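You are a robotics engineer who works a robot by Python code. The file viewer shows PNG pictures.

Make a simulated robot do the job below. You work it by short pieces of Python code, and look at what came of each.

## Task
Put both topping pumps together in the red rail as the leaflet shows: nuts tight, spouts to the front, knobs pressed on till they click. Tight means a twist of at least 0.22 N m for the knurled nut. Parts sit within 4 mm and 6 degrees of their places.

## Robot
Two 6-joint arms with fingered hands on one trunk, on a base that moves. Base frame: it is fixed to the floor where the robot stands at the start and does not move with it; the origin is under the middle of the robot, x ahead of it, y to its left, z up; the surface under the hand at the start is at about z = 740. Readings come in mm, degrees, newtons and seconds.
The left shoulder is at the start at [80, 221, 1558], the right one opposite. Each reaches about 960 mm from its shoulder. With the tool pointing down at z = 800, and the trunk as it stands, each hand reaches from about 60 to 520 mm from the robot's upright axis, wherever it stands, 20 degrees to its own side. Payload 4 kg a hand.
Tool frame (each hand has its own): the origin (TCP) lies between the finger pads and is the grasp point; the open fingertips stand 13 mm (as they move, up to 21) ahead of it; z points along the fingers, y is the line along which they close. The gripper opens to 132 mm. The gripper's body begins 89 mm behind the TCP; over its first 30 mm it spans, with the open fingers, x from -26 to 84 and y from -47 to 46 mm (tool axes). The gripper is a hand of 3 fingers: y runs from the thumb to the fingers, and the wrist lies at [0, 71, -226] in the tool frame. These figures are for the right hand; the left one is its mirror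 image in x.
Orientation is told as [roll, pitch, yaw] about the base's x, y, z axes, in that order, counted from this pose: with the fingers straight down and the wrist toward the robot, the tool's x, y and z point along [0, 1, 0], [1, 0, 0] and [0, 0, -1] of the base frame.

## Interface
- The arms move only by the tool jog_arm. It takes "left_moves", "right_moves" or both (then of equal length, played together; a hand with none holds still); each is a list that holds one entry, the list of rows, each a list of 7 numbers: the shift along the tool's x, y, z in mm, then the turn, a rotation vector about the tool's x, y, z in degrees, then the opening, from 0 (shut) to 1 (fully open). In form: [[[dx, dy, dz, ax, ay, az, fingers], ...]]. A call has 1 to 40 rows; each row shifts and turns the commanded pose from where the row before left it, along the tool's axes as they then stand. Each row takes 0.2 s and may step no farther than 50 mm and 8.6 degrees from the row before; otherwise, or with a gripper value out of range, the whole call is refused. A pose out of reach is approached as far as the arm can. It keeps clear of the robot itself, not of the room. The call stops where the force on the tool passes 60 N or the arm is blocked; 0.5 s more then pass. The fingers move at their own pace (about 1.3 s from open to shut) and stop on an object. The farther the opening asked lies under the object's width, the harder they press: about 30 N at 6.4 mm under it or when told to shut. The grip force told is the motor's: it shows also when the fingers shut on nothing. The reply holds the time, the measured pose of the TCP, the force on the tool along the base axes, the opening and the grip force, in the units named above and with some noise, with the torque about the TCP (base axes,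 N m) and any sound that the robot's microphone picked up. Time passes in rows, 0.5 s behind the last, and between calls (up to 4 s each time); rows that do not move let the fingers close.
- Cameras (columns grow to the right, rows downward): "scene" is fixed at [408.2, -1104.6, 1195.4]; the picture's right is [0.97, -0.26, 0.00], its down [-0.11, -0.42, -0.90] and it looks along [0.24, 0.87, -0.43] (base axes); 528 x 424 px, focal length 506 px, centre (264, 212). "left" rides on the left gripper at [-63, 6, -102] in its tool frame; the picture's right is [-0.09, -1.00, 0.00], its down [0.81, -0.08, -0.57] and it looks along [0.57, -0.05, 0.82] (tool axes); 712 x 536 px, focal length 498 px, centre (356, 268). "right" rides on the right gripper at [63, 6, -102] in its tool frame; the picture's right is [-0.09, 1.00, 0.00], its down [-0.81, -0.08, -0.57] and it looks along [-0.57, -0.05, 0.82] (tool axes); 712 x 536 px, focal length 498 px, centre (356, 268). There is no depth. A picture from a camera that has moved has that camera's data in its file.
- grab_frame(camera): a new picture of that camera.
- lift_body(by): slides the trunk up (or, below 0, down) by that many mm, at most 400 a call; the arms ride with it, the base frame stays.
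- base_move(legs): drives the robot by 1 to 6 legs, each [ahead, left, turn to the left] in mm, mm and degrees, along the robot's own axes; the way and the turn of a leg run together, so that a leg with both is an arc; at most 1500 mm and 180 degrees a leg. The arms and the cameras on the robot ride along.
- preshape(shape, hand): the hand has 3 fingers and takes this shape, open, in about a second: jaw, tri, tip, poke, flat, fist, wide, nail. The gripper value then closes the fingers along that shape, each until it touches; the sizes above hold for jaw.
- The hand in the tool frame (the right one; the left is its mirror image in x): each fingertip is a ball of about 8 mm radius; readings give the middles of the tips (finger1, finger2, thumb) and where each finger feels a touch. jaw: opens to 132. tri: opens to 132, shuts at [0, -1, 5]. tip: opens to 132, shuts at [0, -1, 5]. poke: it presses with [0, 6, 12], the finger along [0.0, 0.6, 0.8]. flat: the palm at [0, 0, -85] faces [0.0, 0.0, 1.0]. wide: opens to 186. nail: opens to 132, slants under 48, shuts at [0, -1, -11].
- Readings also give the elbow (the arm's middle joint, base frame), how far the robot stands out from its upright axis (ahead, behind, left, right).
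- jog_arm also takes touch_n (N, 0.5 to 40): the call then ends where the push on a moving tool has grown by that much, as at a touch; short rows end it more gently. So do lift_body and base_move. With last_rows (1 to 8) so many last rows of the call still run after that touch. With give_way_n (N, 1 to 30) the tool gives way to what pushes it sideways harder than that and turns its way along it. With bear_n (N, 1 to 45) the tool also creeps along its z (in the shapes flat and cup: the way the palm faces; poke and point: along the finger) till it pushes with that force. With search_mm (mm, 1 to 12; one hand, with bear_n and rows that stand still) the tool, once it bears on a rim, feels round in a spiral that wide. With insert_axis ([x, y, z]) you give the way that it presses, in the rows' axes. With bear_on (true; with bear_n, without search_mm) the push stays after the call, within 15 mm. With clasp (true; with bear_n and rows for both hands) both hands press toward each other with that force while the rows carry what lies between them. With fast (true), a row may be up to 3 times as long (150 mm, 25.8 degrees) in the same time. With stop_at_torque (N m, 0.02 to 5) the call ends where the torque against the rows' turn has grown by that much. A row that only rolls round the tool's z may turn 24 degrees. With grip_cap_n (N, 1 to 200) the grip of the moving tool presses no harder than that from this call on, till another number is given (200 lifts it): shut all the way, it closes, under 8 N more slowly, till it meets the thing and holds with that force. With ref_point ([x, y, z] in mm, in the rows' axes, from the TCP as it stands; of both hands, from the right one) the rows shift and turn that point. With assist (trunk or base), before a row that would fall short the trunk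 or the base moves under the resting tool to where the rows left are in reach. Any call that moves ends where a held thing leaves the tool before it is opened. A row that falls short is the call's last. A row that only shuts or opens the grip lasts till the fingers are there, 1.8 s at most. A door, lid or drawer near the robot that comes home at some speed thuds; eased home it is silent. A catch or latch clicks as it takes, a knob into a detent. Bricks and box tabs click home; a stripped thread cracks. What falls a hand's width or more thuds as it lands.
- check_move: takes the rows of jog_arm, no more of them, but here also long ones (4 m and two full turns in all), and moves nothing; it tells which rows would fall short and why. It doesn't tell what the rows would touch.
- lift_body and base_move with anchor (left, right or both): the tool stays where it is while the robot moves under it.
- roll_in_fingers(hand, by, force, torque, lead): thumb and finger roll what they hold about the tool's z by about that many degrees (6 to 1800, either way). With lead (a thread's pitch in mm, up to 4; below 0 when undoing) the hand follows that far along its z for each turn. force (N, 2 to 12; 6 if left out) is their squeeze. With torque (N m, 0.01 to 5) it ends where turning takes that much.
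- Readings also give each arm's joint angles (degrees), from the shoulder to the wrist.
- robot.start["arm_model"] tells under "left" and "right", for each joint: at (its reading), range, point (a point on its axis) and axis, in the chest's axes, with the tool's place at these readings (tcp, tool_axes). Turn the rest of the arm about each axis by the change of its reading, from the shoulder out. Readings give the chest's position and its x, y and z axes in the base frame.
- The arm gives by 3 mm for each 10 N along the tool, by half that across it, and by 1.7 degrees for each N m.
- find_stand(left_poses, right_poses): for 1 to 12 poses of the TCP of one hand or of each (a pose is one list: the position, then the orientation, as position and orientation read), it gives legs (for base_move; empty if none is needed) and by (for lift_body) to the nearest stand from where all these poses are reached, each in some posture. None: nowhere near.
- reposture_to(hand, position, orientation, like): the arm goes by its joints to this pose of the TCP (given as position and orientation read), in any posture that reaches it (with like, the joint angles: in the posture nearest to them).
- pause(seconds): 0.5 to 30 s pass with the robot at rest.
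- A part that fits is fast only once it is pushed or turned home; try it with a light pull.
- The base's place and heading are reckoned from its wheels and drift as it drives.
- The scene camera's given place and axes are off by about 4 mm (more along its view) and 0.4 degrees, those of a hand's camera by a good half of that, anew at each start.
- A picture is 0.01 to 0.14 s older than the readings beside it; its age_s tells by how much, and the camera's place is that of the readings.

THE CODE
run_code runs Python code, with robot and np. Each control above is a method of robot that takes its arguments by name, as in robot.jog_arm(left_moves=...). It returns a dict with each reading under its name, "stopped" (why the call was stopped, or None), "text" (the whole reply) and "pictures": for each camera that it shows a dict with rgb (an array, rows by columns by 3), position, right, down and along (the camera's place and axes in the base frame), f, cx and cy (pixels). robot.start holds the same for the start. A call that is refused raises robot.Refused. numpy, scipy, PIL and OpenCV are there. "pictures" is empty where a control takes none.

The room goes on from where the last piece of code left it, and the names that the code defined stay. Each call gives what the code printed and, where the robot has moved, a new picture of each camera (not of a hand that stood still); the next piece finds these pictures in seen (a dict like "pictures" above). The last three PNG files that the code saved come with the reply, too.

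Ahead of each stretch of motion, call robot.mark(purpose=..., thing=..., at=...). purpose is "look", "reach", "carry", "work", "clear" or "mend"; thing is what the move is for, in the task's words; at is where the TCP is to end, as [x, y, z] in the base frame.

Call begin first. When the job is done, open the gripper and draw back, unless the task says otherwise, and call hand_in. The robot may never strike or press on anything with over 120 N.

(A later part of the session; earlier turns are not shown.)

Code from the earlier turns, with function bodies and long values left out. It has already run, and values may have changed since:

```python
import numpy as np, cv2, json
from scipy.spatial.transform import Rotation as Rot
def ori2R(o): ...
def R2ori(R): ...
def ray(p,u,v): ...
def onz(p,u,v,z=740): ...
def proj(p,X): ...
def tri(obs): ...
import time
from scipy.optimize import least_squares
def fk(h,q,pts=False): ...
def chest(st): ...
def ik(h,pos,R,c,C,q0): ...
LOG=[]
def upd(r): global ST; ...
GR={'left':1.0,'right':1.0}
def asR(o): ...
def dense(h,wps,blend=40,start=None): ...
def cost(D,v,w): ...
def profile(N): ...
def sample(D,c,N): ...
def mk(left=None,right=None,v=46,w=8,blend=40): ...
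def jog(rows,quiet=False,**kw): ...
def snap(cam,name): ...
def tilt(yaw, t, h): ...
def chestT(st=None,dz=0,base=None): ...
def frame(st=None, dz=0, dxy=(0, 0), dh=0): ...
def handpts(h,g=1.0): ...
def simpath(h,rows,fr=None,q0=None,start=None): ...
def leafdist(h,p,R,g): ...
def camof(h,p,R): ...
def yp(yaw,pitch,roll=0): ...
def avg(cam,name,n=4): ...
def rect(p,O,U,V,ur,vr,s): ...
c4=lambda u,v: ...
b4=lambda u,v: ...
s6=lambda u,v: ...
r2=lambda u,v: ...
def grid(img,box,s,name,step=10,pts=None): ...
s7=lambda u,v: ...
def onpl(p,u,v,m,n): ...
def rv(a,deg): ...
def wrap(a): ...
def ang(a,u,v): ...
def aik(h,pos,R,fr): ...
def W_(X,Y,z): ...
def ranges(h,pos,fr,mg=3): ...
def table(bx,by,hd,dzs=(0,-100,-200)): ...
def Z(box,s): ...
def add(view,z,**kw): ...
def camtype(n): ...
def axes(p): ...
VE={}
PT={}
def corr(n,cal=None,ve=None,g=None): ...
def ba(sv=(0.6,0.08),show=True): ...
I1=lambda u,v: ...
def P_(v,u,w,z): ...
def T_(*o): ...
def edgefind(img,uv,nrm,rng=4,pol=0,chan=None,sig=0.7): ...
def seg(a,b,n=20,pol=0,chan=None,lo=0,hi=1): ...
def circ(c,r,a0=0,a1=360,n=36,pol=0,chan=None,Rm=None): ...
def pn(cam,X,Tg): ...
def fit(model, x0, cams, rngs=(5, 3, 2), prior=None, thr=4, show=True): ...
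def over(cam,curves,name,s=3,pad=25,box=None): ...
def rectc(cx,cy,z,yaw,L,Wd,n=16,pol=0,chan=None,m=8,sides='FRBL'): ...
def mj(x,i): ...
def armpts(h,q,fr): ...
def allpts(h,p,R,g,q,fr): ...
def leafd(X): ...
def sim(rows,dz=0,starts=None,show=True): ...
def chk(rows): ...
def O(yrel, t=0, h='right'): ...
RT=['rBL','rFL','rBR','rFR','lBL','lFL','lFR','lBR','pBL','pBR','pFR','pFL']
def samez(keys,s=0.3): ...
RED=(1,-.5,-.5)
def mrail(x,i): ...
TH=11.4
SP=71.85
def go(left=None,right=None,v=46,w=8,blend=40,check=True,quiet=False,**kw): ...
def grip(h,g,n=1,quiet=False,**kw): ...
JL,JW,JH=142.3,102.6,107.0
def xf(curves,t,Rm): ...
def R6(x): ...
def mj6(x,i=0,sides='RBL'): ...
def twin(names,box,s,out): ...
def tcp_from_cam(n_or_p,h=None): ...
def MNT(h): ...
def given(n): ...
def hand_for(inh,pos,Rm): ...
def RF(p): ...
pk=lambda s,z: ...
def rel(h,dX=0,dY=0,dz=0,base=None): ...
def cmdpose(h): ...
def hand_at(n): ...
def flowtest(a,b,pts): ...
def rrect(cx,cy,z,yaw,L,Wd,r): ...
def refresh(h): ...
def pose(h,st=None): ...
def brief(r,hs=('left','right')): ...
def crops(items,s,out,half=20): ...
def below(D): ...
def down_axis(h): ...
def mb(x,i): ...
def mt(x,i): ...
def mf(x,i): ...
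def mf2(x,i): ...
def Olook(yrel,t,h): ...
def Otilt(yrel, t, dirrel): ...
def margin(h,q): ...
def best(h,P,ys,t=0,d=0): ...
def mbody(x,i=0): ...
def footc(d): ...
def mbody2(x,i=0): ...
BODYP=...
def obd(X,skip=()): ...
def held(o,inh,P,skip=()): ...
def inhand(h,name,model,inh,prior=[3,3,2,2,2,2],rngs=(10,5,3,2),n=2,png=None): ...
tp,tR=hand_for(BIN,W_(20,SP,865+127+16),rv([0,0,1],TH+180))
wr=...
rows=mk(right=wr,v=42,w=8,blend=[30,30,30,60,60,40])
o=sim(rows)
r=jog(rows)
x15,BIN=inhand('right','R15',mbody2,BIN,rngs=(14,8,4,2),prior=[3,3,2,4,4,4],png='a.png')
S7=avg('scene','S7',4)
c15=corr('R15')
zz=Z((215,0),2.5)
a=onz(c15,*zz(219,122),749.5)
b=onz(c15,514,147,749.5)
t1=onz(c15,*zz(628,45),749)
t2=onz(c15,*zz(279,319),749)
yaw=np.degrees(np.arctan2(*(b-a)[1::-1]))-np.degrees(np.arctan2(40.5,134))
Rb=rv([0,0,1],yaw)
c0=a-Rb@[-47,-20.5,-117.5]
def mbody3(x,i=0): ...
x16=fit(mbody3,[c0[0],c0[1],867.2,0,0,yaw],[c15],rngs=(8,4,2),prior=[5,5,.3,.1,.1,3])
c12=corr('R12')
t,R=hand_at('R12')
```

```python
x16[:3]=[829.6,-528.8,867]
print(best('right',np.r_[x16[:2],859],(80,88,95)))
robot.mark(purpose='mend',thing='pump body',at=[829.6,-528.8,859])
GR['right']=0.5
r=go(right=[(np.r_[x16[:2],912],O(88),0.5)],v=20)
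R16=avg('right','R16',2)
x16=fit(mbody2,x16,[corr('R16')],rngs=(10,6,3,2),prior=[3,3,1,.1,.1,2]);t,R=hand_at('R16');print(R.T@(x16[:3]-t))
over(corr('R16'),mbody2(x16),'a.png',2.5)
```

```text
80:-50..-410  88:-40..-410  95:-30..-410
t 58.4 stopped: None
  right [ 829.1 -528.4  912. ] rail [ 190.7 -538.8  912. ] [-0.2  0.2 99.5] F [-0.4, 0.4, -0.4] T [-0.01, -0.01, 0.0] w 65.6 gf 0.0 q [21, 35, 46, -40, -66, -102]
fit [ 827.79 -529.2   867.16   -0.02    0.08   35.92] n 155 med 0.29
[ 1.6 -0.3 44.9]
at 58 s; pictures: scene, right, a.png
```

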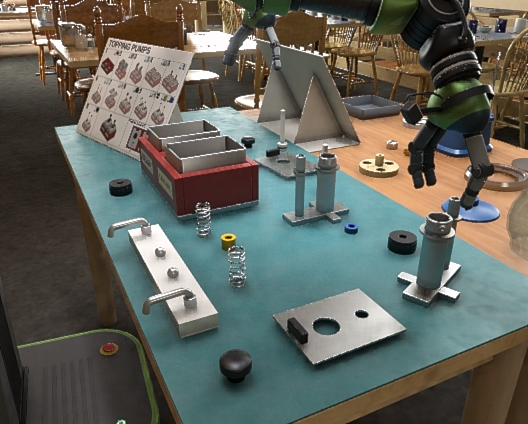

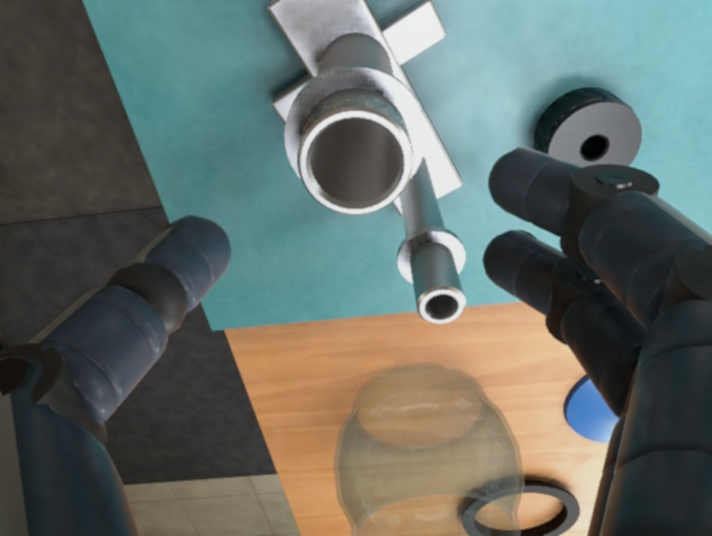

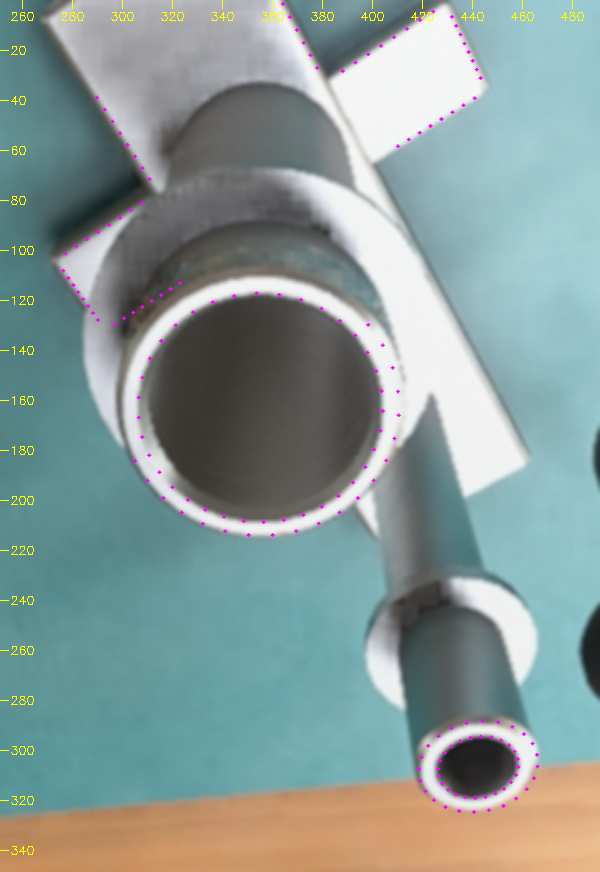

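```python
r=upd(robot.lift_body(by=-52));brief(r,['right'])
R17=avg('right','R17',2)
x17=fit(mbody2,x16,[corr('R17')],rngs=(10,6,3,2),prior=[3,3,1,.1,.1,2]);t,R=hand_at('R17');d=R.T@(x17[:3]-t);print(d)
e=d-[0.4,1.2,-7.8]
if np.abs(e).max()>0.9:
    r=jog({'right':[[float(e[0]),float(e[1]),float(e[2]),0,0,0,0.4]]})
r=grip('right',0.1,n=2,grip_cap_n=15)
t,R=pose('right');BIN=(R.T@(x17[:3]-t),R.T@R6(x17))
x18,BIN=inhand('right','R18',mbody2,BIN)
r=go(right=[(rel('right',0,0,18),None)],v=10);print(r['right_fingertips'])
x18,BIN=inhand('right','R19',mbody2,BIN,png='a.png')
```

```text
t 59.8 stopped: None
  right [ 828.1 -529.2  860.8] rail [ 189.6 -539.4  860.8] [ 0.1  0.1 99.5] F [0.5, -0.1, 0.0] T [0.01, 0.05, 0.02] w 65.6 gf 0.1 q [21, 35, 44, -40, -66, -102]
fit [ 827.85 -529.84  868.61   -0.07   -0.06   36.01] n 151 med 0.38
[ 0.4 -0.6 -7.8]
t 61.3 stopped: None
  right [ 830.1 -529.5  860.7] rail [ 191.4 -540.   860.7] [ 0.1  0.1 99.5] F [0.1, 0.8, -0.5] T [0.0, -0.01, 0.0] w 53.0 gf 0.0 q [21, 35, 44, -40, -65, -102]
t 62.5 stopped: None
  right [ 830.1 -530.6  859.5] rail [ 191.2 -541.1  859.5] [-0.1 -0.1 99.6] F [0.5, 0.1, -0.6] T [0.07, 0.01, 0.02] w 32.7 gf 10.8 q [21, 36, 44, -39, -65, -102]
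  > right_touch: [[7.2, 23.9, 14.3], [-7.4, 23.1, 13.5], [0.2, -15.9, 3.5]]
  tips [[12.4, 25.2, 4.6], [-12.3, 24.2, 4.0], [0.5, -23.6, 2.3]]
fit [ 828.92 -529.12  867.34   -0.51    0.05   36.35] n 159 med 0.44
in hand [ 0.9  1.7 -7.9] turned by [ 0.4 -0.1 -0.3]
t 63.5 stopped: None
  right [ 828.8 -530.3  879. ] rail [ 190.  -540.6  879. ] [-0.3  0.3 99.6] F [0.2, 0.4, -3.9] T [-0.03, 0.04, 0.0] w 30.2 gf 15.0 q [21, 33, 51, -39, -69, -105]
  > right_touch: [[8.9, 18.7, 5.3], [-8.0, 17.4, 4.3], [-0.2, -15.7, 3.6]]
[[11.9, 22.4, 3.9], [-12.0, 22.5, 5.6], [-0.2, -21.2, 3.4]]
fit [ 827.37 -527.93  885.15   -0.65   -0.15   34.78] n 70 med 0.72
in hand [ 0.9  2.5 -6.2] turned by [-0.4  0.   1.6]
at 64 s; pictures: scene, right, left, a.png
```

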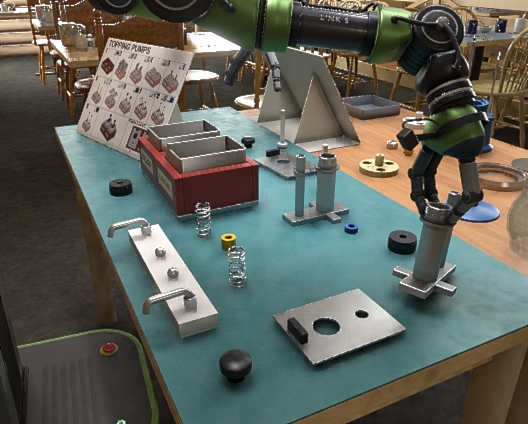

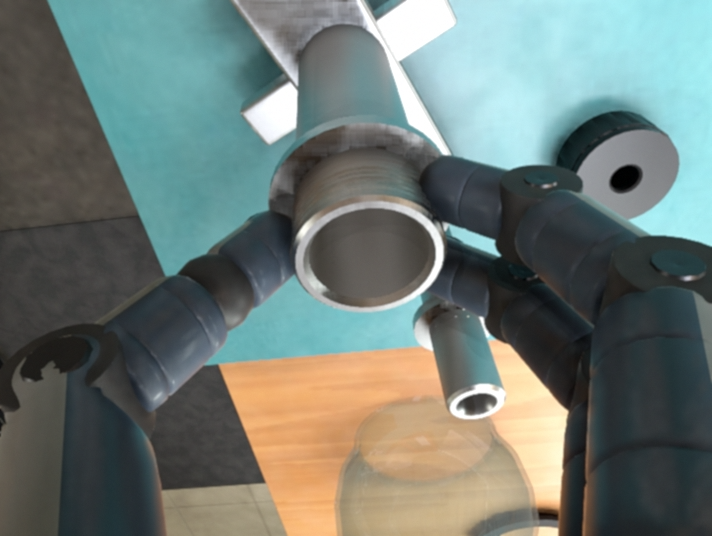

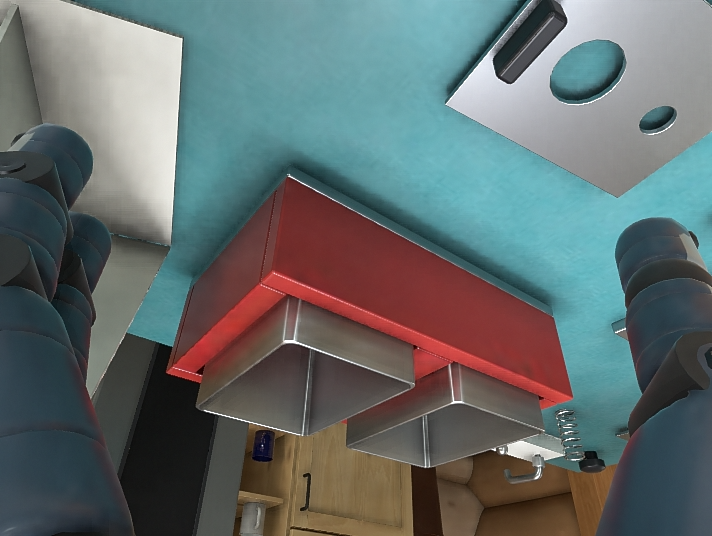

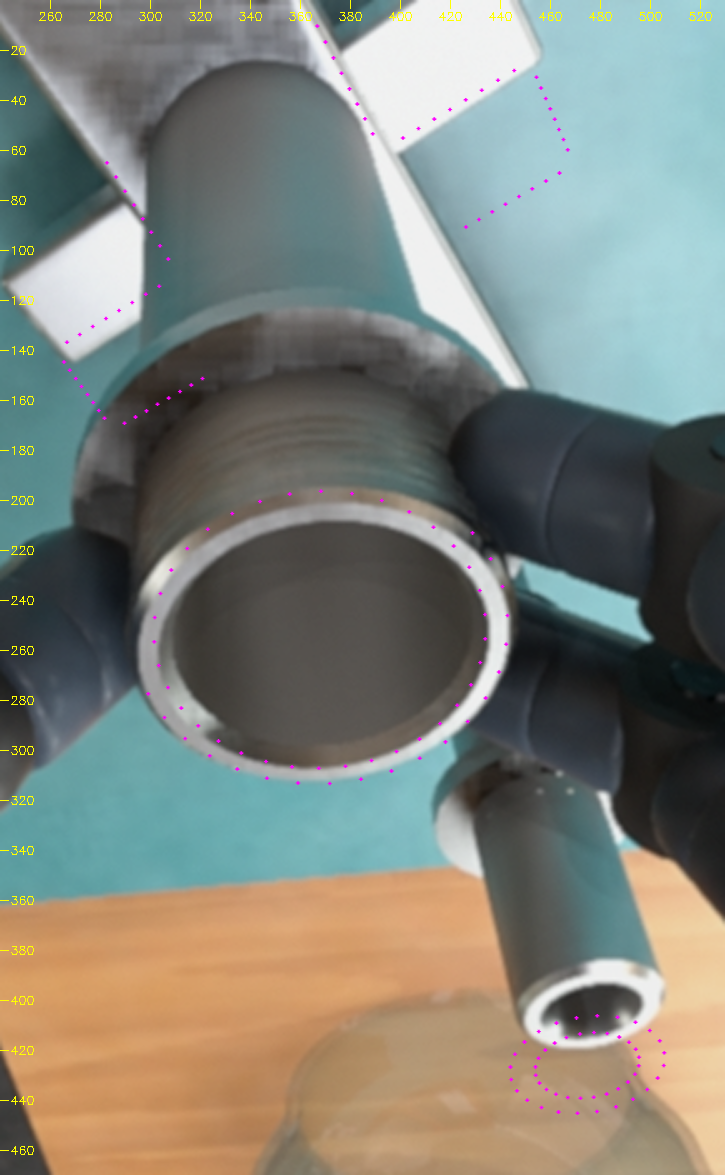

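```python
def pnp(name,P,uv,x0,prior=None):
    cam=corr(name);P=np.array(P,float);x0=np.array(x0,float)
    def res(x):
        r=(proj(cam,x[:3]+P@R6(x).T)-np.array(uv)).ravel()
        return r if prior is None else np.r_[r,(x-x0)/prior]
    s=least_squares(res,x0);print('pnp',s.x,np.abs(s.fun).max().round(1));return s.x
x=pnp('R19',[[-9.3,-47,-117.5],[9.4,-47,-117.5],[9.4,47,-117.5],[0,0,0],[60.25,0,8.4]],[(241.5,113),(268.5,144),(456,22),(370,253),(476.5,401)],x18)
x19=fit(mbody2,x,[corr('R19')],rngs=(8,5,3,2),prior=[3,3,3,3,3,3]);t,R=hand_at('R19');B2=(R.T@(x19[:3]-t),R.T@R6(x19));print(B2[0],np.degrees(Rot.from_matrix(B2[1]@BIN[1].T).as_rotvec()));BIN=B2
over(corr('R19'),mbody2(x19),'a.png',2)
print('lowest',(x19[:3]+BODYP@R6(x19).T)[:,2].min())
r=upd(robot.pause(seconds=2));brief(r,['right']);print(r['right_fingertips'])
x20,BIN=inhand('right','R20',mbody2,BIN)
```

```text
pnp [ 827.1 -527.6  884.4   -0.1    7.5   36.7] 1.5
fit [ 828.79 -527.32  885.52    0.19    8.24   36.81] n 142 med 0.2
[-0.6  2.9 -6.5] [ 2.9  7.9 -2. ]
lowest 747.3016233764555
t 65.5 stopped: None
  right [ 828.9 -530.4  879.2] rail [ 190.1 -540.7  879.2] [-0.4  0.3 99.6] F [0.4, 0.0, -2.9] T [-0.02, 0.02, 0.01] w 30.0 gf 14.9 q [21, 33, 51, -39, -69, -105]
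  > right_touch: [[9.3, 18.5, 5.4], [-9.1, 16.7, 4.4], [0.0, -15.8, 3.4]]
[[11.9, 22.4, 3.9], [-12.0, 22.5, 5.6], [-0.2, -21.2, 3.4]]
fit [ 828.76 -527.64  885.76    0.01    7.4    36.81] n 150 med 0.27
in hand [-0.4  2.7 -6.5] turned by [-0.2 -0.8 -0. ]
at 66 s; pictures: scene, a.png
```

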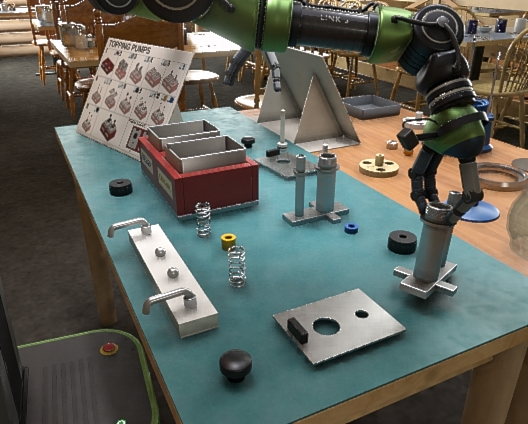

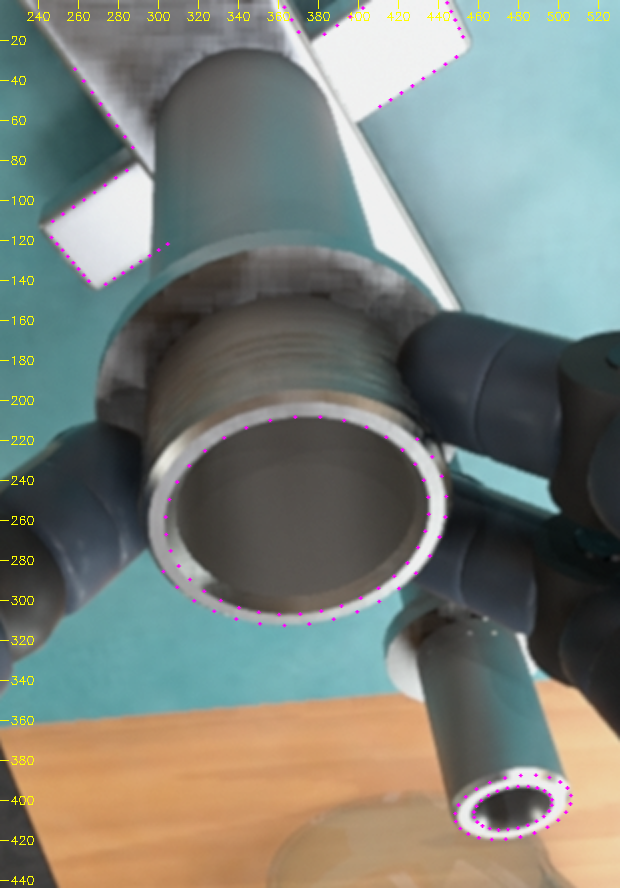

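```python
BIN=B2
wr=[(W_(182,-540,890),Otilt(45,4,-30)),(W_(172,-532,893),Otilt(-15,14,-30)),(W_(162,-515,897),Otilt(-60,13,-30)),(W_(140,-480,905),Otilt(-100,4,-30))]
rows=mk(right=wr,v=30,w=6,blend=20);o=sim(rows);ok=chk(rows);held(o['right'],BIN,BODYP)
```

```text
right margin [15, 14, 12, 11, 9, 8, 6, 5, 4, 4, 4, 4, 4, 5, 6, 7, 8, 7, 5, 5, 4, 3, 3, 3, 3, 3, 3, 4, 4, 5, 6, 8, 9, 9] jump 6 leaflet 540 end q [  32.   27.   66.   37. -106.   67.]
arm-arm 349
34 rows: every row is in reach
right fingertips at the last pose, as now bent (base frame): [[782.0, -503.0, 901.0], [758.0, -503.0, 899.0], [768.0, -459.0, 901.0]]
[('table', 8), ('table', 10), ('table', 12), ('table', 14), ('table', 16), ('table', 18), ('table', 20), ('table', 22), ('table', 24), ('table', 26), ('table', 27), ('table', 28), ('table', 28), ('table', 28), ('table', 27), ('table', 27), ('table', 27), ('table', 26), ('table', 27), ('table', 27), ('table', 27), ('table', 27), ('table', 28), ('table', 26), ('table', 25), ('table', 24), ('table', 24), ('table', 24), ('lidR', 24), ('lidR', 19), ('lidR', 17), ('lidR', 18), ('lidR', 20), ('lidR', 22)]
at 66 s; pictures: scene
```

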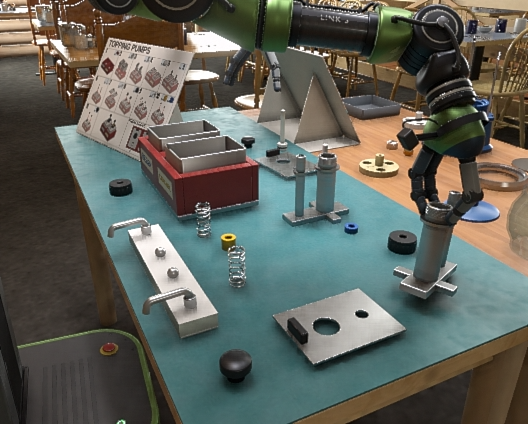

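```python
wr=[(W_(188,-541,890),Otilt(75,1,-30)),(W_(182,-540,892),Otilt(45,4,-30)),(W_(172,-532,894),Otilt(-15,14,-30)),(W_(166,-515,897),Otilt(-60,13,-30)),(W_(150,-475,905),Otilt(-100,4,-30))]
rows=mk(right=wr,v=30,w=6,blend=20);o=sim(rows);ok=chk(rows);held(o['right'],BIN,BODYP)
if ok:
    robot.mark(purpose='carry',thing='pump body',at=list(W_(20,SP,877)))
    r=jog(rows);print(r['right_fingertips'])
    x21,B3=inhand('right','R21',mbody2,BIN,rngs=(14,8,4,2),png='a.png')
```

```text
right margin [15, 14, 13, 12, 10, 9, 7, 6, 5, 4, 4, 4, 5, 5, 6, 7, 7, 6, 5, 5, 4, 3, 3, 3, 3, 4, 4, 4, 5, 6, 7, 9, 10, 10] jump 6 leaflet 540 end q [  31.   28.   64.   37. -104.   68.]
arm-arm 349
34 rows: every row is in reach
right fingertips at the last pose, as now bent (base frame): [[790.0, -496.0, 901.0], [766.0, -496.0, 900.0], [777.0, -452.0, 901.0]]
[('table', 10), ('table', 14), ('table', 18), ('table', 20), ('table', 21), ('table', 22), ('table', 24), ('table', 25), ('table', 27), ('table', 28), ('table', 29), ('table', 30), ('table', 30), ('table', 29), ('table', 29), ('table', 28), ('table', 28), ('table', 28), ('table', 28), ('table', 28), ('table', 28), ('table', 28), ('table', 28), ('table', 27), ('table', 26), ('table', 25), ('table', 24), ('table', 24), ('table', 25), ('lidR', 24), ('lidR', 20), ('lidR', 19), ('lidR', 23), ('lidR', 25)]
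t 73.3 stopped: None
  right [ 778.3 -473.6  905.2] rail [ 151.8 -475.   905.2] [  3.6  -1.3 -88.5] F [-0.1, 0.4, -4.4] T [0.05, -0.03, 0.04] w 30.0 gf 15.0 q [31, 28, 64, 37, -104, 68]
  > right_touch: [[9.1, 17.9, 6.0], [-8.5, 17.8, 3.7], [0.0, -15.8, 4.3]]
[[11.9, 22.4, 3.9], [-12.0, 22.5, 5.6], [-0.6, -22.6, 4.3]]
fit [ 779.03 -475.34  911.14    2.53    9.17 -151.14] n 107 med 0.51
in hand [ 1.   1.9 -5.8] turned by [-0.1 -2.   0.3]
at 73 s; pictures: scene, right, a.png
```

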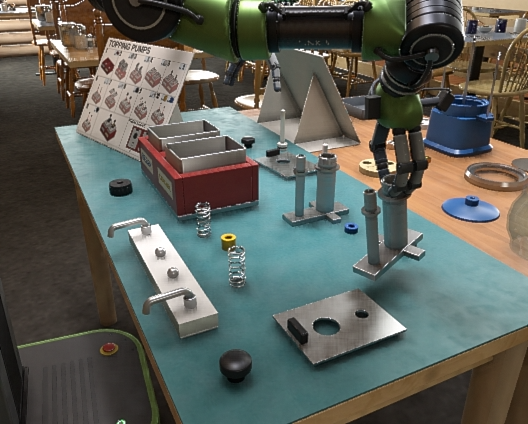

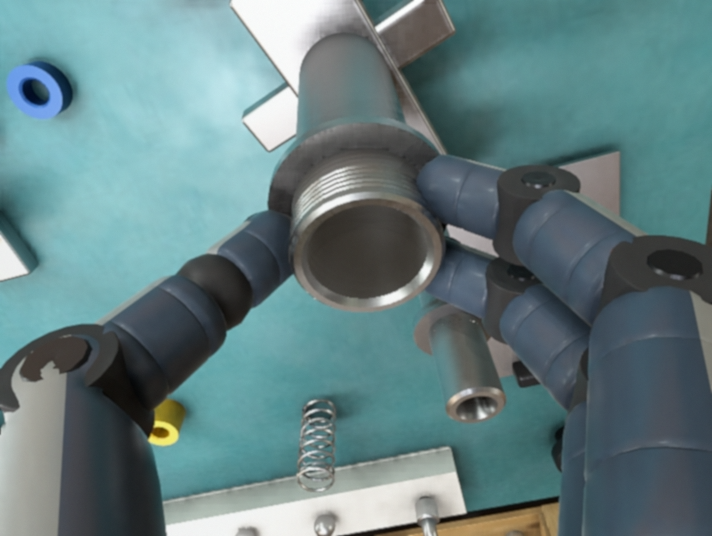

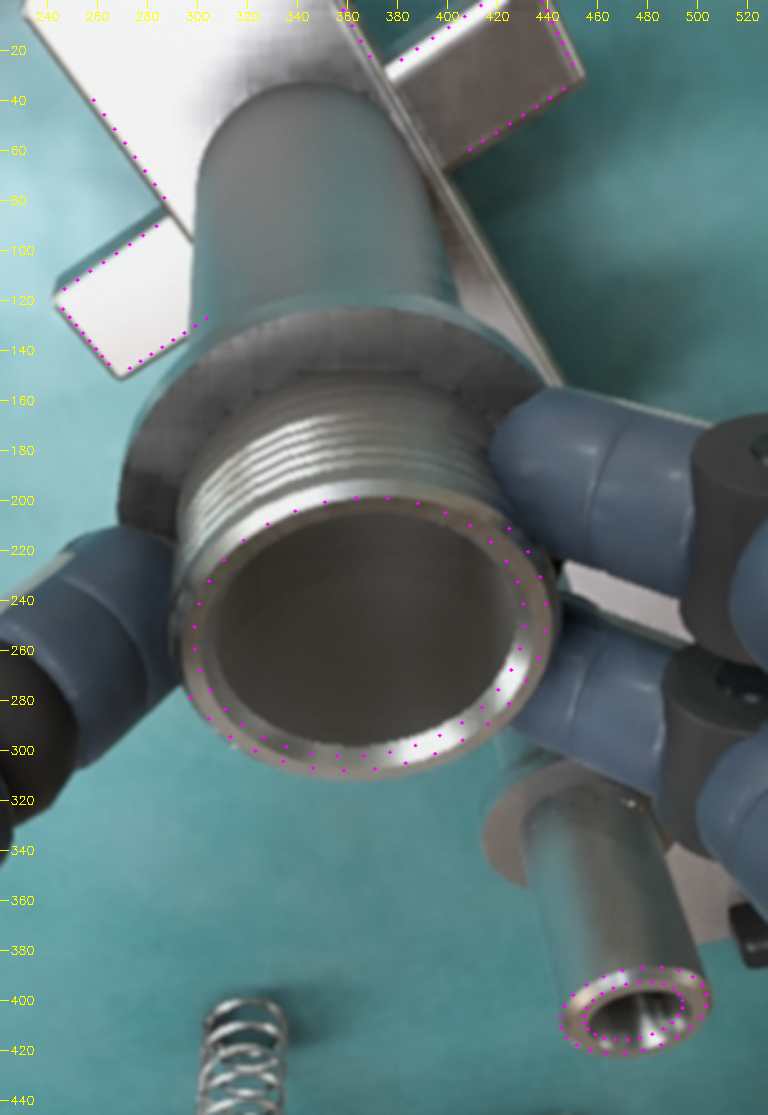

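```python
x=pnp('R21',[[-9.3,-47,-117.5],[9.4,-47,-117.5],[9.4,47,-117.5],[0,0,0],[60.25,0,8.4]],[(242.3,119),(269.7,151.7),(455.3,30.7),(368.5,254),(475.5,404.5)],x21)
t,R=hand_at('R21');BIN=(R.T@(x[:3]-t),R.T@R6(x));print(BIN[0])
crops([(n,*proj(corr(n),PT[k])) for n in('L8','L9','L10') for k in('rBL','rBR','rFL','lidLa')]+[(n,*proj(corr(n),PT['lidLc'])) for n in('L8','L9','L10')]+[('L8',*proj(corr('L8'),PT['f2b']))],8,'a.png')
```

```text
pnp [ 778.7 -476.   910.4    2.6    9.  -151.1] 1.3
[ 0.7  2.5 -5.1]
at 73 s; pictures: a.png
```

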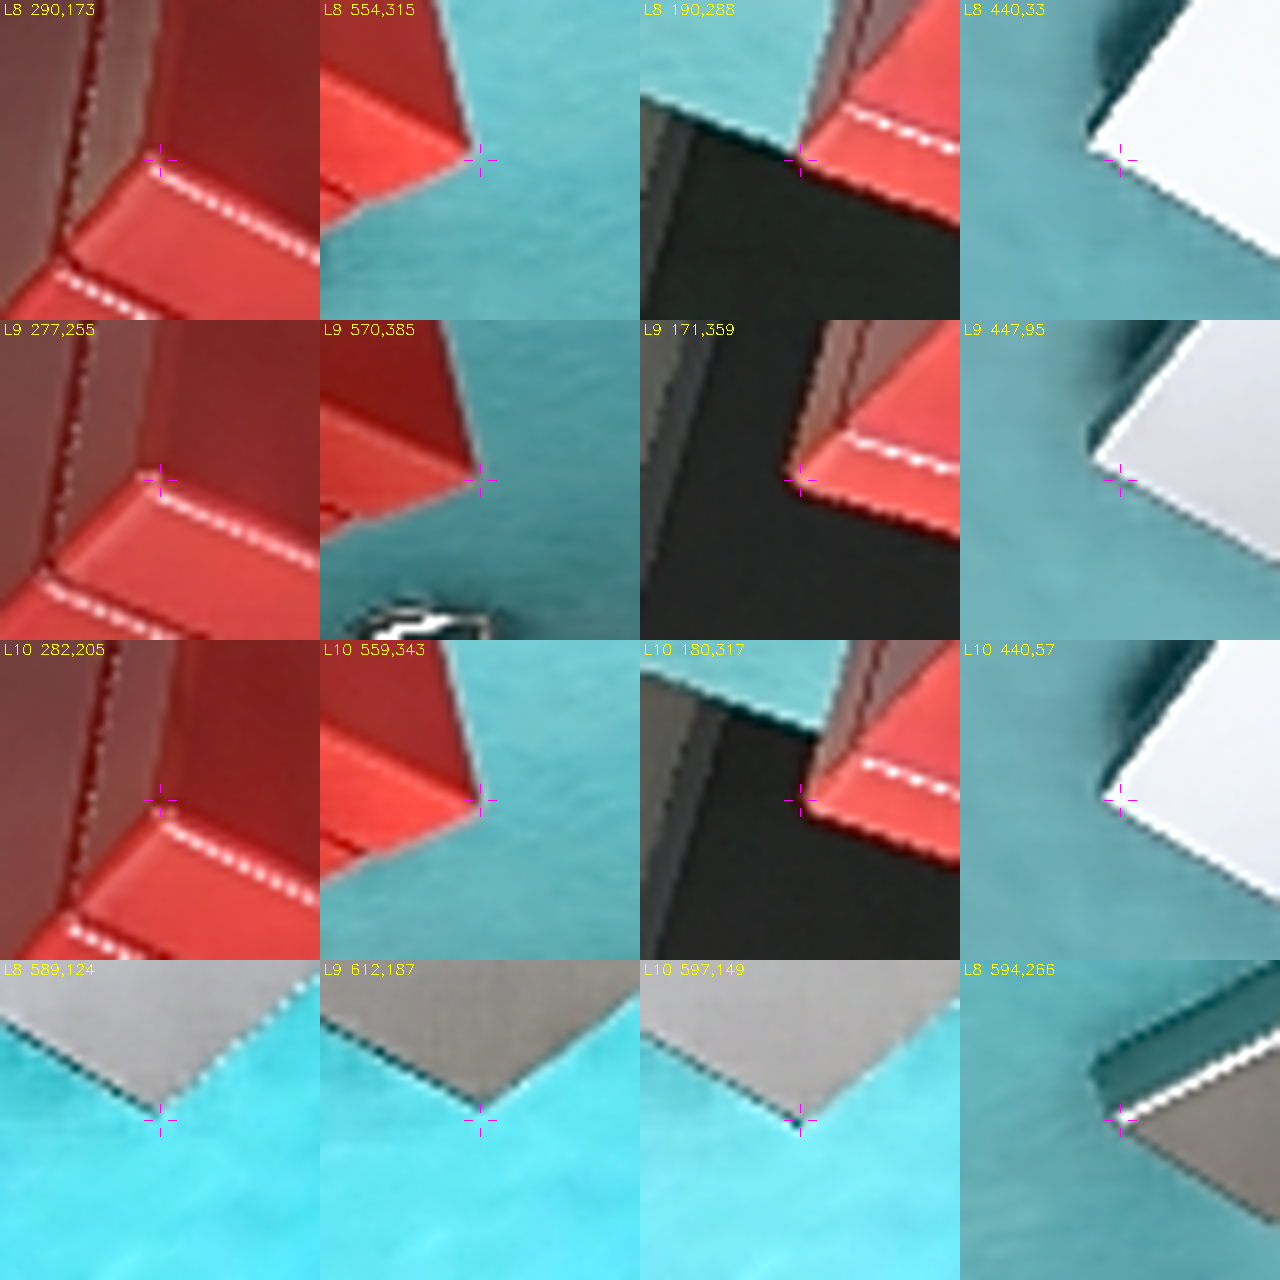

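```python
add('L8',I1,rBL=(288.7,172.4),rBR=(553.1,314.1),rFL=(189.5,287.6),lidLa=(435.7,31.5),lidLc=(588.7,123.6),f2b=(593.4,266.4))
add('L9',I1,rBL=(275.2,254.7),rBR=(570,384.6),rFL=(169.6,359.1),lidLa=(443.1,92.6),lidLc=(612.4,185.6))
add('L10',I1,rBL=(282.1,206.5),rBR=(559.5,343.3),rFL=(180.5,317.6),lidLa=(437.5,56.7),lidLc=(597.3,150.1))
t0=time.time();VE.clear();N_=ba((0.6,.1));print(time.time()-t0)
c=np.mean([PT[k] for k in RT],0);print('rail',c);RC=c[:2];ZR=c[2]
print([RF(PT[k]) for k in RT[:4]])
cams=[corr(n) for n in('L8','L9','L10')]
JAR={}
for s in(1,-1):
    m=lambda x,i:rectc(x[0],x[1],x[2],x[3],JL-1.8,JW-1.8,n=20,m=12)
    def ridge(x,i): return mj6(np.r_[x[:3],0,0,x[3]],sides='FRBL')
    x=fit(ridge,[*W_(0,s*SP,865),TH],cams,rngs=(4,3,2));JAR[s]=x;print(RF(x[:3]))
over(cams[2],ridge(JAR[1],0)+ridge(JAR[-1],0),'a.png',4)
```

```text
cost 56.3 {'scene': array([ 1.79, -0.65,  0.85, -0.28, -0.15,  0.  ]), 'left': array([-1.13, -0.24, -1.3 , -0.01, -0.22,  0.03]), 'right': array([-0.81, -1.8 , -2.02, -0.15,  0.1 ,  0.02]), 'drift': array([0.06, 2.4 , 0.14])}
L1 8 rms 0.1 worst nut8 [-0.22  0.22] [ 0.04 -0.02 -0.14 -0.    0.02 -0.  ]
L10 5 rms 0.24 worst rBR [-0.01  0.54] [ 0.12  0.61 -0.06  0.02 -0.03 -0.02]
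L2 4 rms 0.17 worst nut8 [ 0.32 -0.18] [-0.26  0.1   0.25 -0.01 -0.06  0.08]
L3 14 rms 0.14 worst rFR [-0.06  0.32] [-0.    0.42 -0.01  0.03 -0.01 -0.04]
L4 3 rms 0.19 worst lidLa [-0.09 -0.37] [-0.18  0.12 -0.02 -0.    0.01 -0.03]
L8 6 rms 0.18 worst lidLa [ 0.37 -0.11] [ 0.27 -0.23  0.24 -0.01 -0.01  0.01]
L9 5 rms 0.14 worst lidLc [-0.15  0.22] [-0.24 -0.74 -0.29 -0.03 -0.01 -0.  ]
R0 1 rms 0.05 worst lid2 [0.07 0.01] [ 0.25  0.03  0.11  0.   -0.04  0.01]
R1 26 rms 0.25 worst tab1 [-0.11 -0.92] [-0.29  0.02  0.38  0.07  0.09 -0.02]
R10 7 rms 0.2 worst cylR [-0.   -0.49] [-0.45  0.04 -0.34  0.03 -0.06  0.  ]
R2 16 rms 0.25 worst ft3b [-0.69 -0.26] [ 0.24  0.05  0.16 -0.01  0.03  0.06]
R3 9 rms 0.2 worst ft3b [0.28 0.3 ] [-0.06 -0.08 -0.56 -0.04  0.02 -0.02]
R6 2 rms 0.09 worst f2a [0.03 0.16] [ 0.39 -0.08  0.06 -0.04 -0.07  0.02]
R7 2 rms 0.06 worst f2a [-0.04 -0.08] [ 0.02 -0.06  0.06  0.01 -0.   -0.05]
R8 3 rms 0.04 worst plRtop [0.01 0.08] [ 0.11 -0.19  0.16 -0.03 -0.04 -0.03]
S1 42 rms 0.36 worst rBL [0.87 0.28] 
4.492738723754883
rail [535.9 -38.1 832.6]
[array([ 88.3, 144.3, 832.6]), array([-88.6, 144.6, 832.8]), array([  88.1, -144.2,  832.5]), array([ -89. , -144.6,  832.5])]
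fit [524.12  31.94 862.52  11.42] n 703 med 0.3
[  2.3  71.  862.5]
fit [ 551.76 -106.39  862.71   11.89] n 677 med 0.43
[  2.1 -70.  862.7]
at 73 s; pictures: a.png
```

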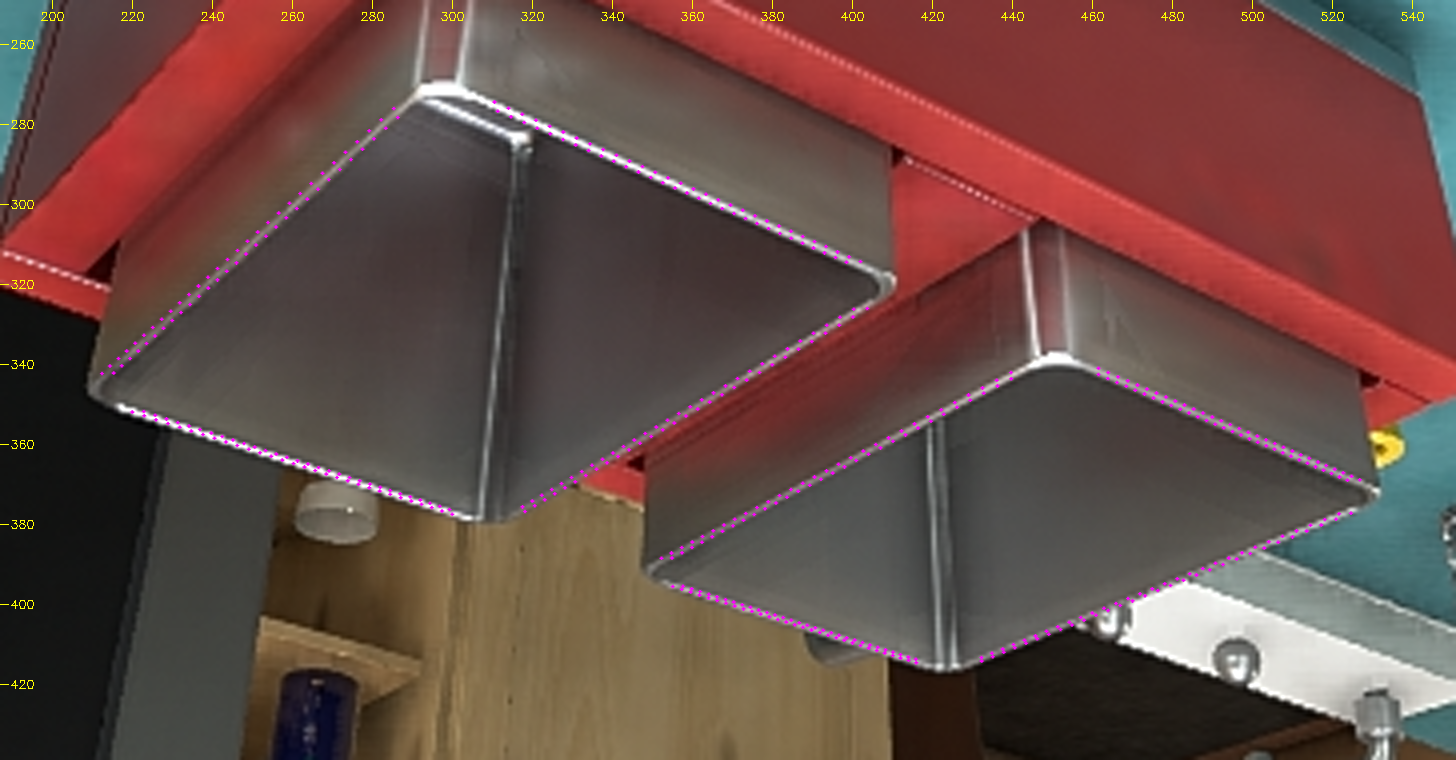

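```python
JC={1:W_(1.5,71.0,862.7),-1:W_(1.3,-70.3,862.7)}
def body_target(s,zlow,pitch,inh):
    Rm=Rot.from_euler('xyz',[0,pitch,TH+180],degrees=True).as_matrix()
    c=np.r_[JC[s][:2],0]-Rm@[20,0,-122];c[2]=zlow-(BODYP@Rm.T)[:,2].min()
    return hand_for(inh,c,Rm)
tp,tR=body_target(1,862.7+16,1.5,BIN);print(RF(tp),R2ori(tR))
wr=[(W_(85,-410,965),O(-112)),(W_(35,-290,1028),O(-117)),(W_(20,-40,1025),tR),(tp,tR)]
rows=mk(right=wr,v=34,w=6,blend=[60,60,40]);o=sim(rows);ok=chk(rows);held(o['right'],BIN,BODYP)
if ok:
    r=jog(rows);print(r['right_fingertips'])
    R22=avg('right','R22',2);L12=avg('left','L12',3);S8=avg('scene','S8',4)
    grid(R22['rgb'],(150,0,600,440),3,'a.png',20)
    grid(L12['rgb'],(180,330,480,536),4,'b.png',20)
```

```text
[  18.4   73.6 1002.8] [  -4.3   -2.4 -105.5]
right margin [9, 6, 4, 3, 2, 2, 2, 3, 5, 7, 9, 12, 14, 16, 18, 21, 21, 18, 16, 15] jump 9 leaflet 126 end q [-40.   6. 112.  20. -85. 157.]
arm-arm 86
20 rows: every row is in reach
right fingertips at the last pose, as now bent (base frame): [[544.0, 13.0, 997.0], [522.0, 20.0, 999.0], [545.0, 59.0, 997.0]]
[('lidR', 31), ('lidR', 47), ('table', 74), ('spr1', 76), ('body2', 72), ('body2', 53), ('body2', 43), ('body2', 33), ('body2', 40), ('body2', 43), ('body2', 44), ('jarR', 38), ('jarR', 34), ('jarR', 35), ('jarR', 35), ('jarR', 32), ('jarL', 26), ('jarL', 20), ('jarL', 16), ('jarL', 14)]
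t 78.6 stopped: None
  right [ 539.7   37.7 1003.2] rail [  18.7   73.5 1003.2] [  -4.2   -2.3 -105.6] F [0.1, -0.4, -3.7] T [0.03, -0.05, 0.02] w 30.0 gf 14.7 q [-39, 6, 112, 20, -85, 156]
  > right_touch: [[8.5, 18.4, 4.8], [-9.4, 16.5, 5.0], [0.5, -16.1, 4.0]]
[[11.9, 22.4, 3.9], [-12.0, 22.5, 5.6], [-0.6, -22.6, 4.3]]
at 79 s; pictures: scene, right, a.png, b.png
```

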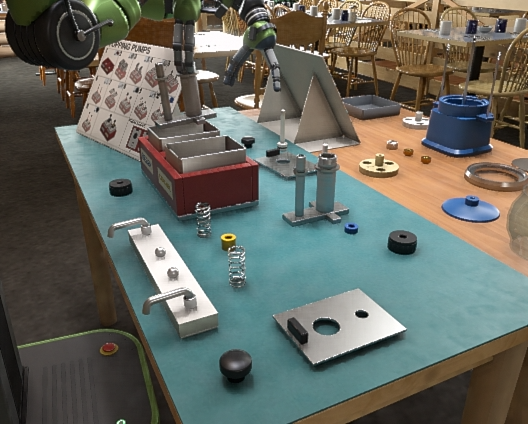

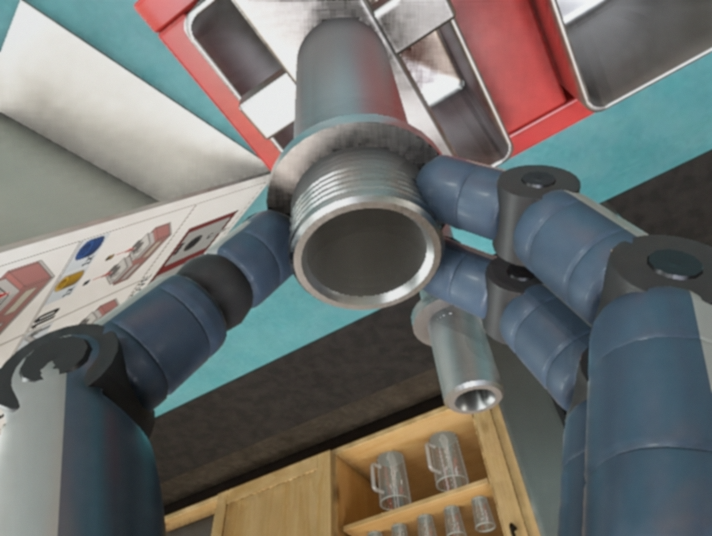

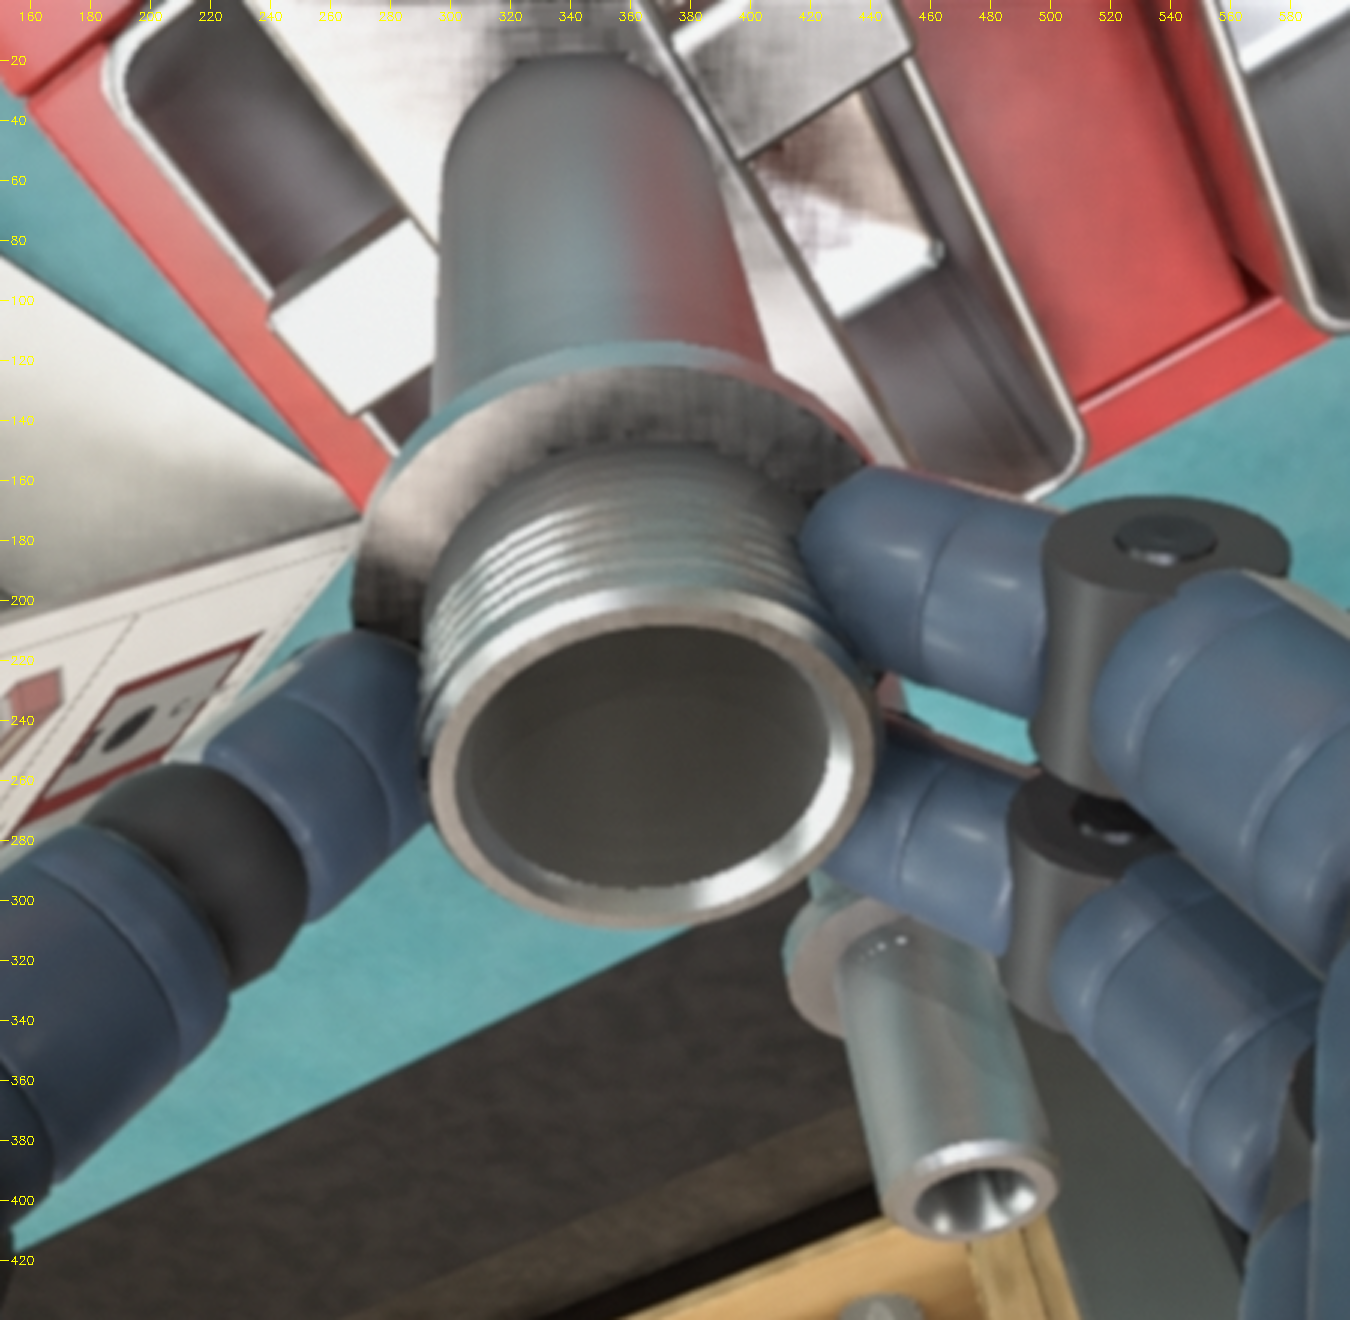

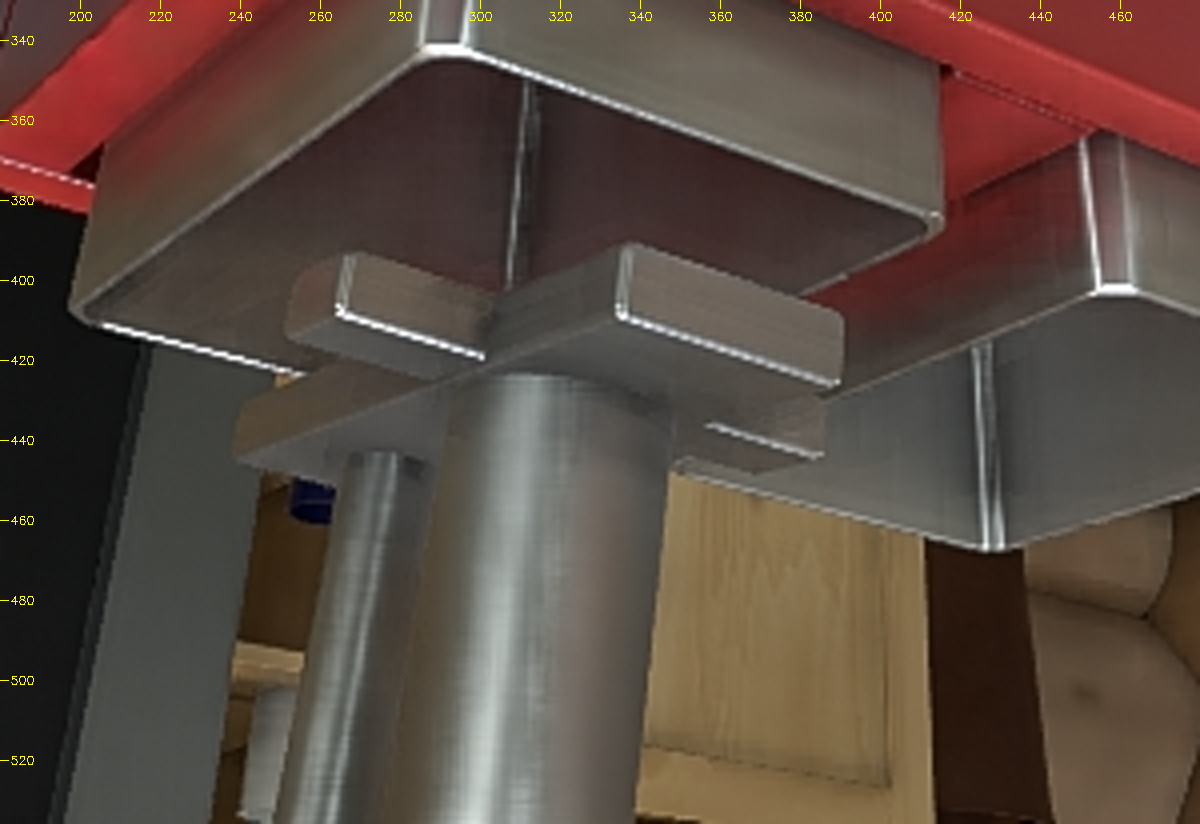

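```python
def locate(name,curves,pts=(),rngs=(4,3,2),sig=(0.7,.1),png=None,thr=6):
    e=np.zeros(6);pri=np.array([sig[0]]*3+[sig[1]]*3)
    for rng in rngs:
        cam=corr(name,ve=e);D=[];H,Wd=cam['rgb'].shape[:2]
        for X,Tg,pol,ch in curves:
            uv,n=pn(cam,X,Tg);o,s=edgefind(cam['rgb'],uv,n,rng,pol,ch)
            ok=(s>thr)&(uv[:,0]>3)&(uv[:,0]<Wd-3)&(uv[:,1]>3)&(uv[:,1]<H-3)&(np.abs(o)<rng-.3)
            D.append((X[ok],(uv+o[:,None]*n)[ok],n[ok]))
        def res(e):
            c=corr(name,ve=e);r=[((proj(c,X)-t)*n).sum(1)*min(1,np.sqrt(3/max(len(X),1))) for X,t,n in D if len(X)]+[proj(c,X)-uv for X,uv in pts]
            return np.concatenate(r+[0.4*e/pri])
        s=least_squares(res,e,loss='soft_l1',f_scale=.4);e=s.x
    VE[name]=e
    with np.printoptions(precision=2): print('locate',name,e,'n',len(s.fun),'med',np.median(np.abs(s.fun)).round(2))
    if png: over(corr(name),curves,png,2)
def railedges(sides='FRBL'): return rectc(RC[0],RC[1],ZR-.3,TH,177,288.8,n=30,m=5,chan=RED,pol=-1,sides=sides)
def railverts():
    out=[]
    for a,b in[(1,1),(1,-1),(-1,1),(-1,-1)]: out.append(seg(W_(a*88.3,b*144.2,762),W_(a*88.3,b*144.2,828),10,0,RED))
    return out
def jarrims(s,sides='FRBL'): return mj6(np.r_[JC[s],0,0,TH+(0.3 if s<0 else 0)],sides=sides)
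locate('R22',railedges('FL')+jarrims(1,'RL')+jarrims(-1,'FL'),png='a.png')
locate('L12',railedges('RL')+railverts()[1:3]+jarrims(1)+jarrims(-1),png='b.png')
def pnp2(obs,x0,w=None):
    def res(x): return np.concatenate([(proj(corr(n),x[:3]+np.array(P,float)@R6(x).T)-np.array(uv)).ravel() for n,P,uv in obs])
    s=least_squares(res,np.array(x0,float),loss='soft_l1');print('pnp',s.x,'res',s.fun.round(1));return s.x
zr=Z((150,0),3);zl=Z((180,330),4);zf=-117.5
obs=[('R22',[[-9.3,-47,zf],[9.4,-47,zf],[9.4,47,zf],[0,0,0],[60.25,0,8.4]],[zr(268,319),zr(352,417),zr(915,52),(367,256.8),zr(975,1197)]),
('L12',[[-47,-20.5,zf],[-47,20.5,zf],[-9.3,-47,zf],[9.4,-47,zf],[-9.3,47,zf],[87,-20.5,zf],[-47,-20.5,-127],[-47,20.5,-127]],[zl(621,317),zl(841,386),zl(338,314),zl(285,337),zl(825,457),zl(234,459),zl(630,243),zl(843,312)])]
t,R=hand_at('R22');x0=np.r_[t+R@BIN[0],Rot.from_matrix(R@BIN[1]).as_euler('xyz',degrees=True)]
for ob in(obs[:1],obs[1:],obs):
    x22=pnp2(ob,x0);print('foot centre',RF(x22[:3]+R6(x22)@[20,0,-122]),'tab centre',RF(x22[:3]+R6(x22)@[0,0,-122]),'yaw',x22[5]+180-TH)
```

```text
locate R22 [ 0.26  0.37 -0.35 -0.34 -0.2   0.09] n 146 med 0.21
locate L12 [-2.    0.1   0.64  0.03 -0.11  0.24] n 428 med 0.16
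pnp [ 540.2   35.2 1007.6    1.7    4.2 -168.4] res [-0.4  0.6 -0.4  0.8  2.9 -0.6  0.3  0.  -0.7 -0.4]
foot centre [  7.8  67.4 884.5] tab centre [ 27.7  67.4 886. ] yaw 0.2167995267422267
pnp [ 538.3   32.5 1008.2    1.4    4.4 -167.7] res [-0.1 -2.2  0.2 -1.8  0.1  0.2 -0.   0.7 -0.3  0.3 -0.  -0.5 -0.5  0.4  0.6  1.5]
foot centre [  5.8  65.6 885. ] tab centre [ 25.8  65.9 886.6] yaw 0.8516185916547325
pnp [ 541.    35.1 1008.7    1.6    4.  -168.2] res [-0.9  1.3 -0.6  1.6  3.2 -1.4 -0.1  0.4  1.   1.6  0.7 -3.8  1.1 -2.7  0.1 -1.2 -0.4 -0.4 -0.1  0.1 -1.4 -0.3  0.3 -1.2  1.4  0.5]
foot centre [  8.1  67.2 885.7] tab centre [ 28.   67.4 887.1] yaw 0.44816101364606276
at 79 s; pictures: a.png, b.png
```

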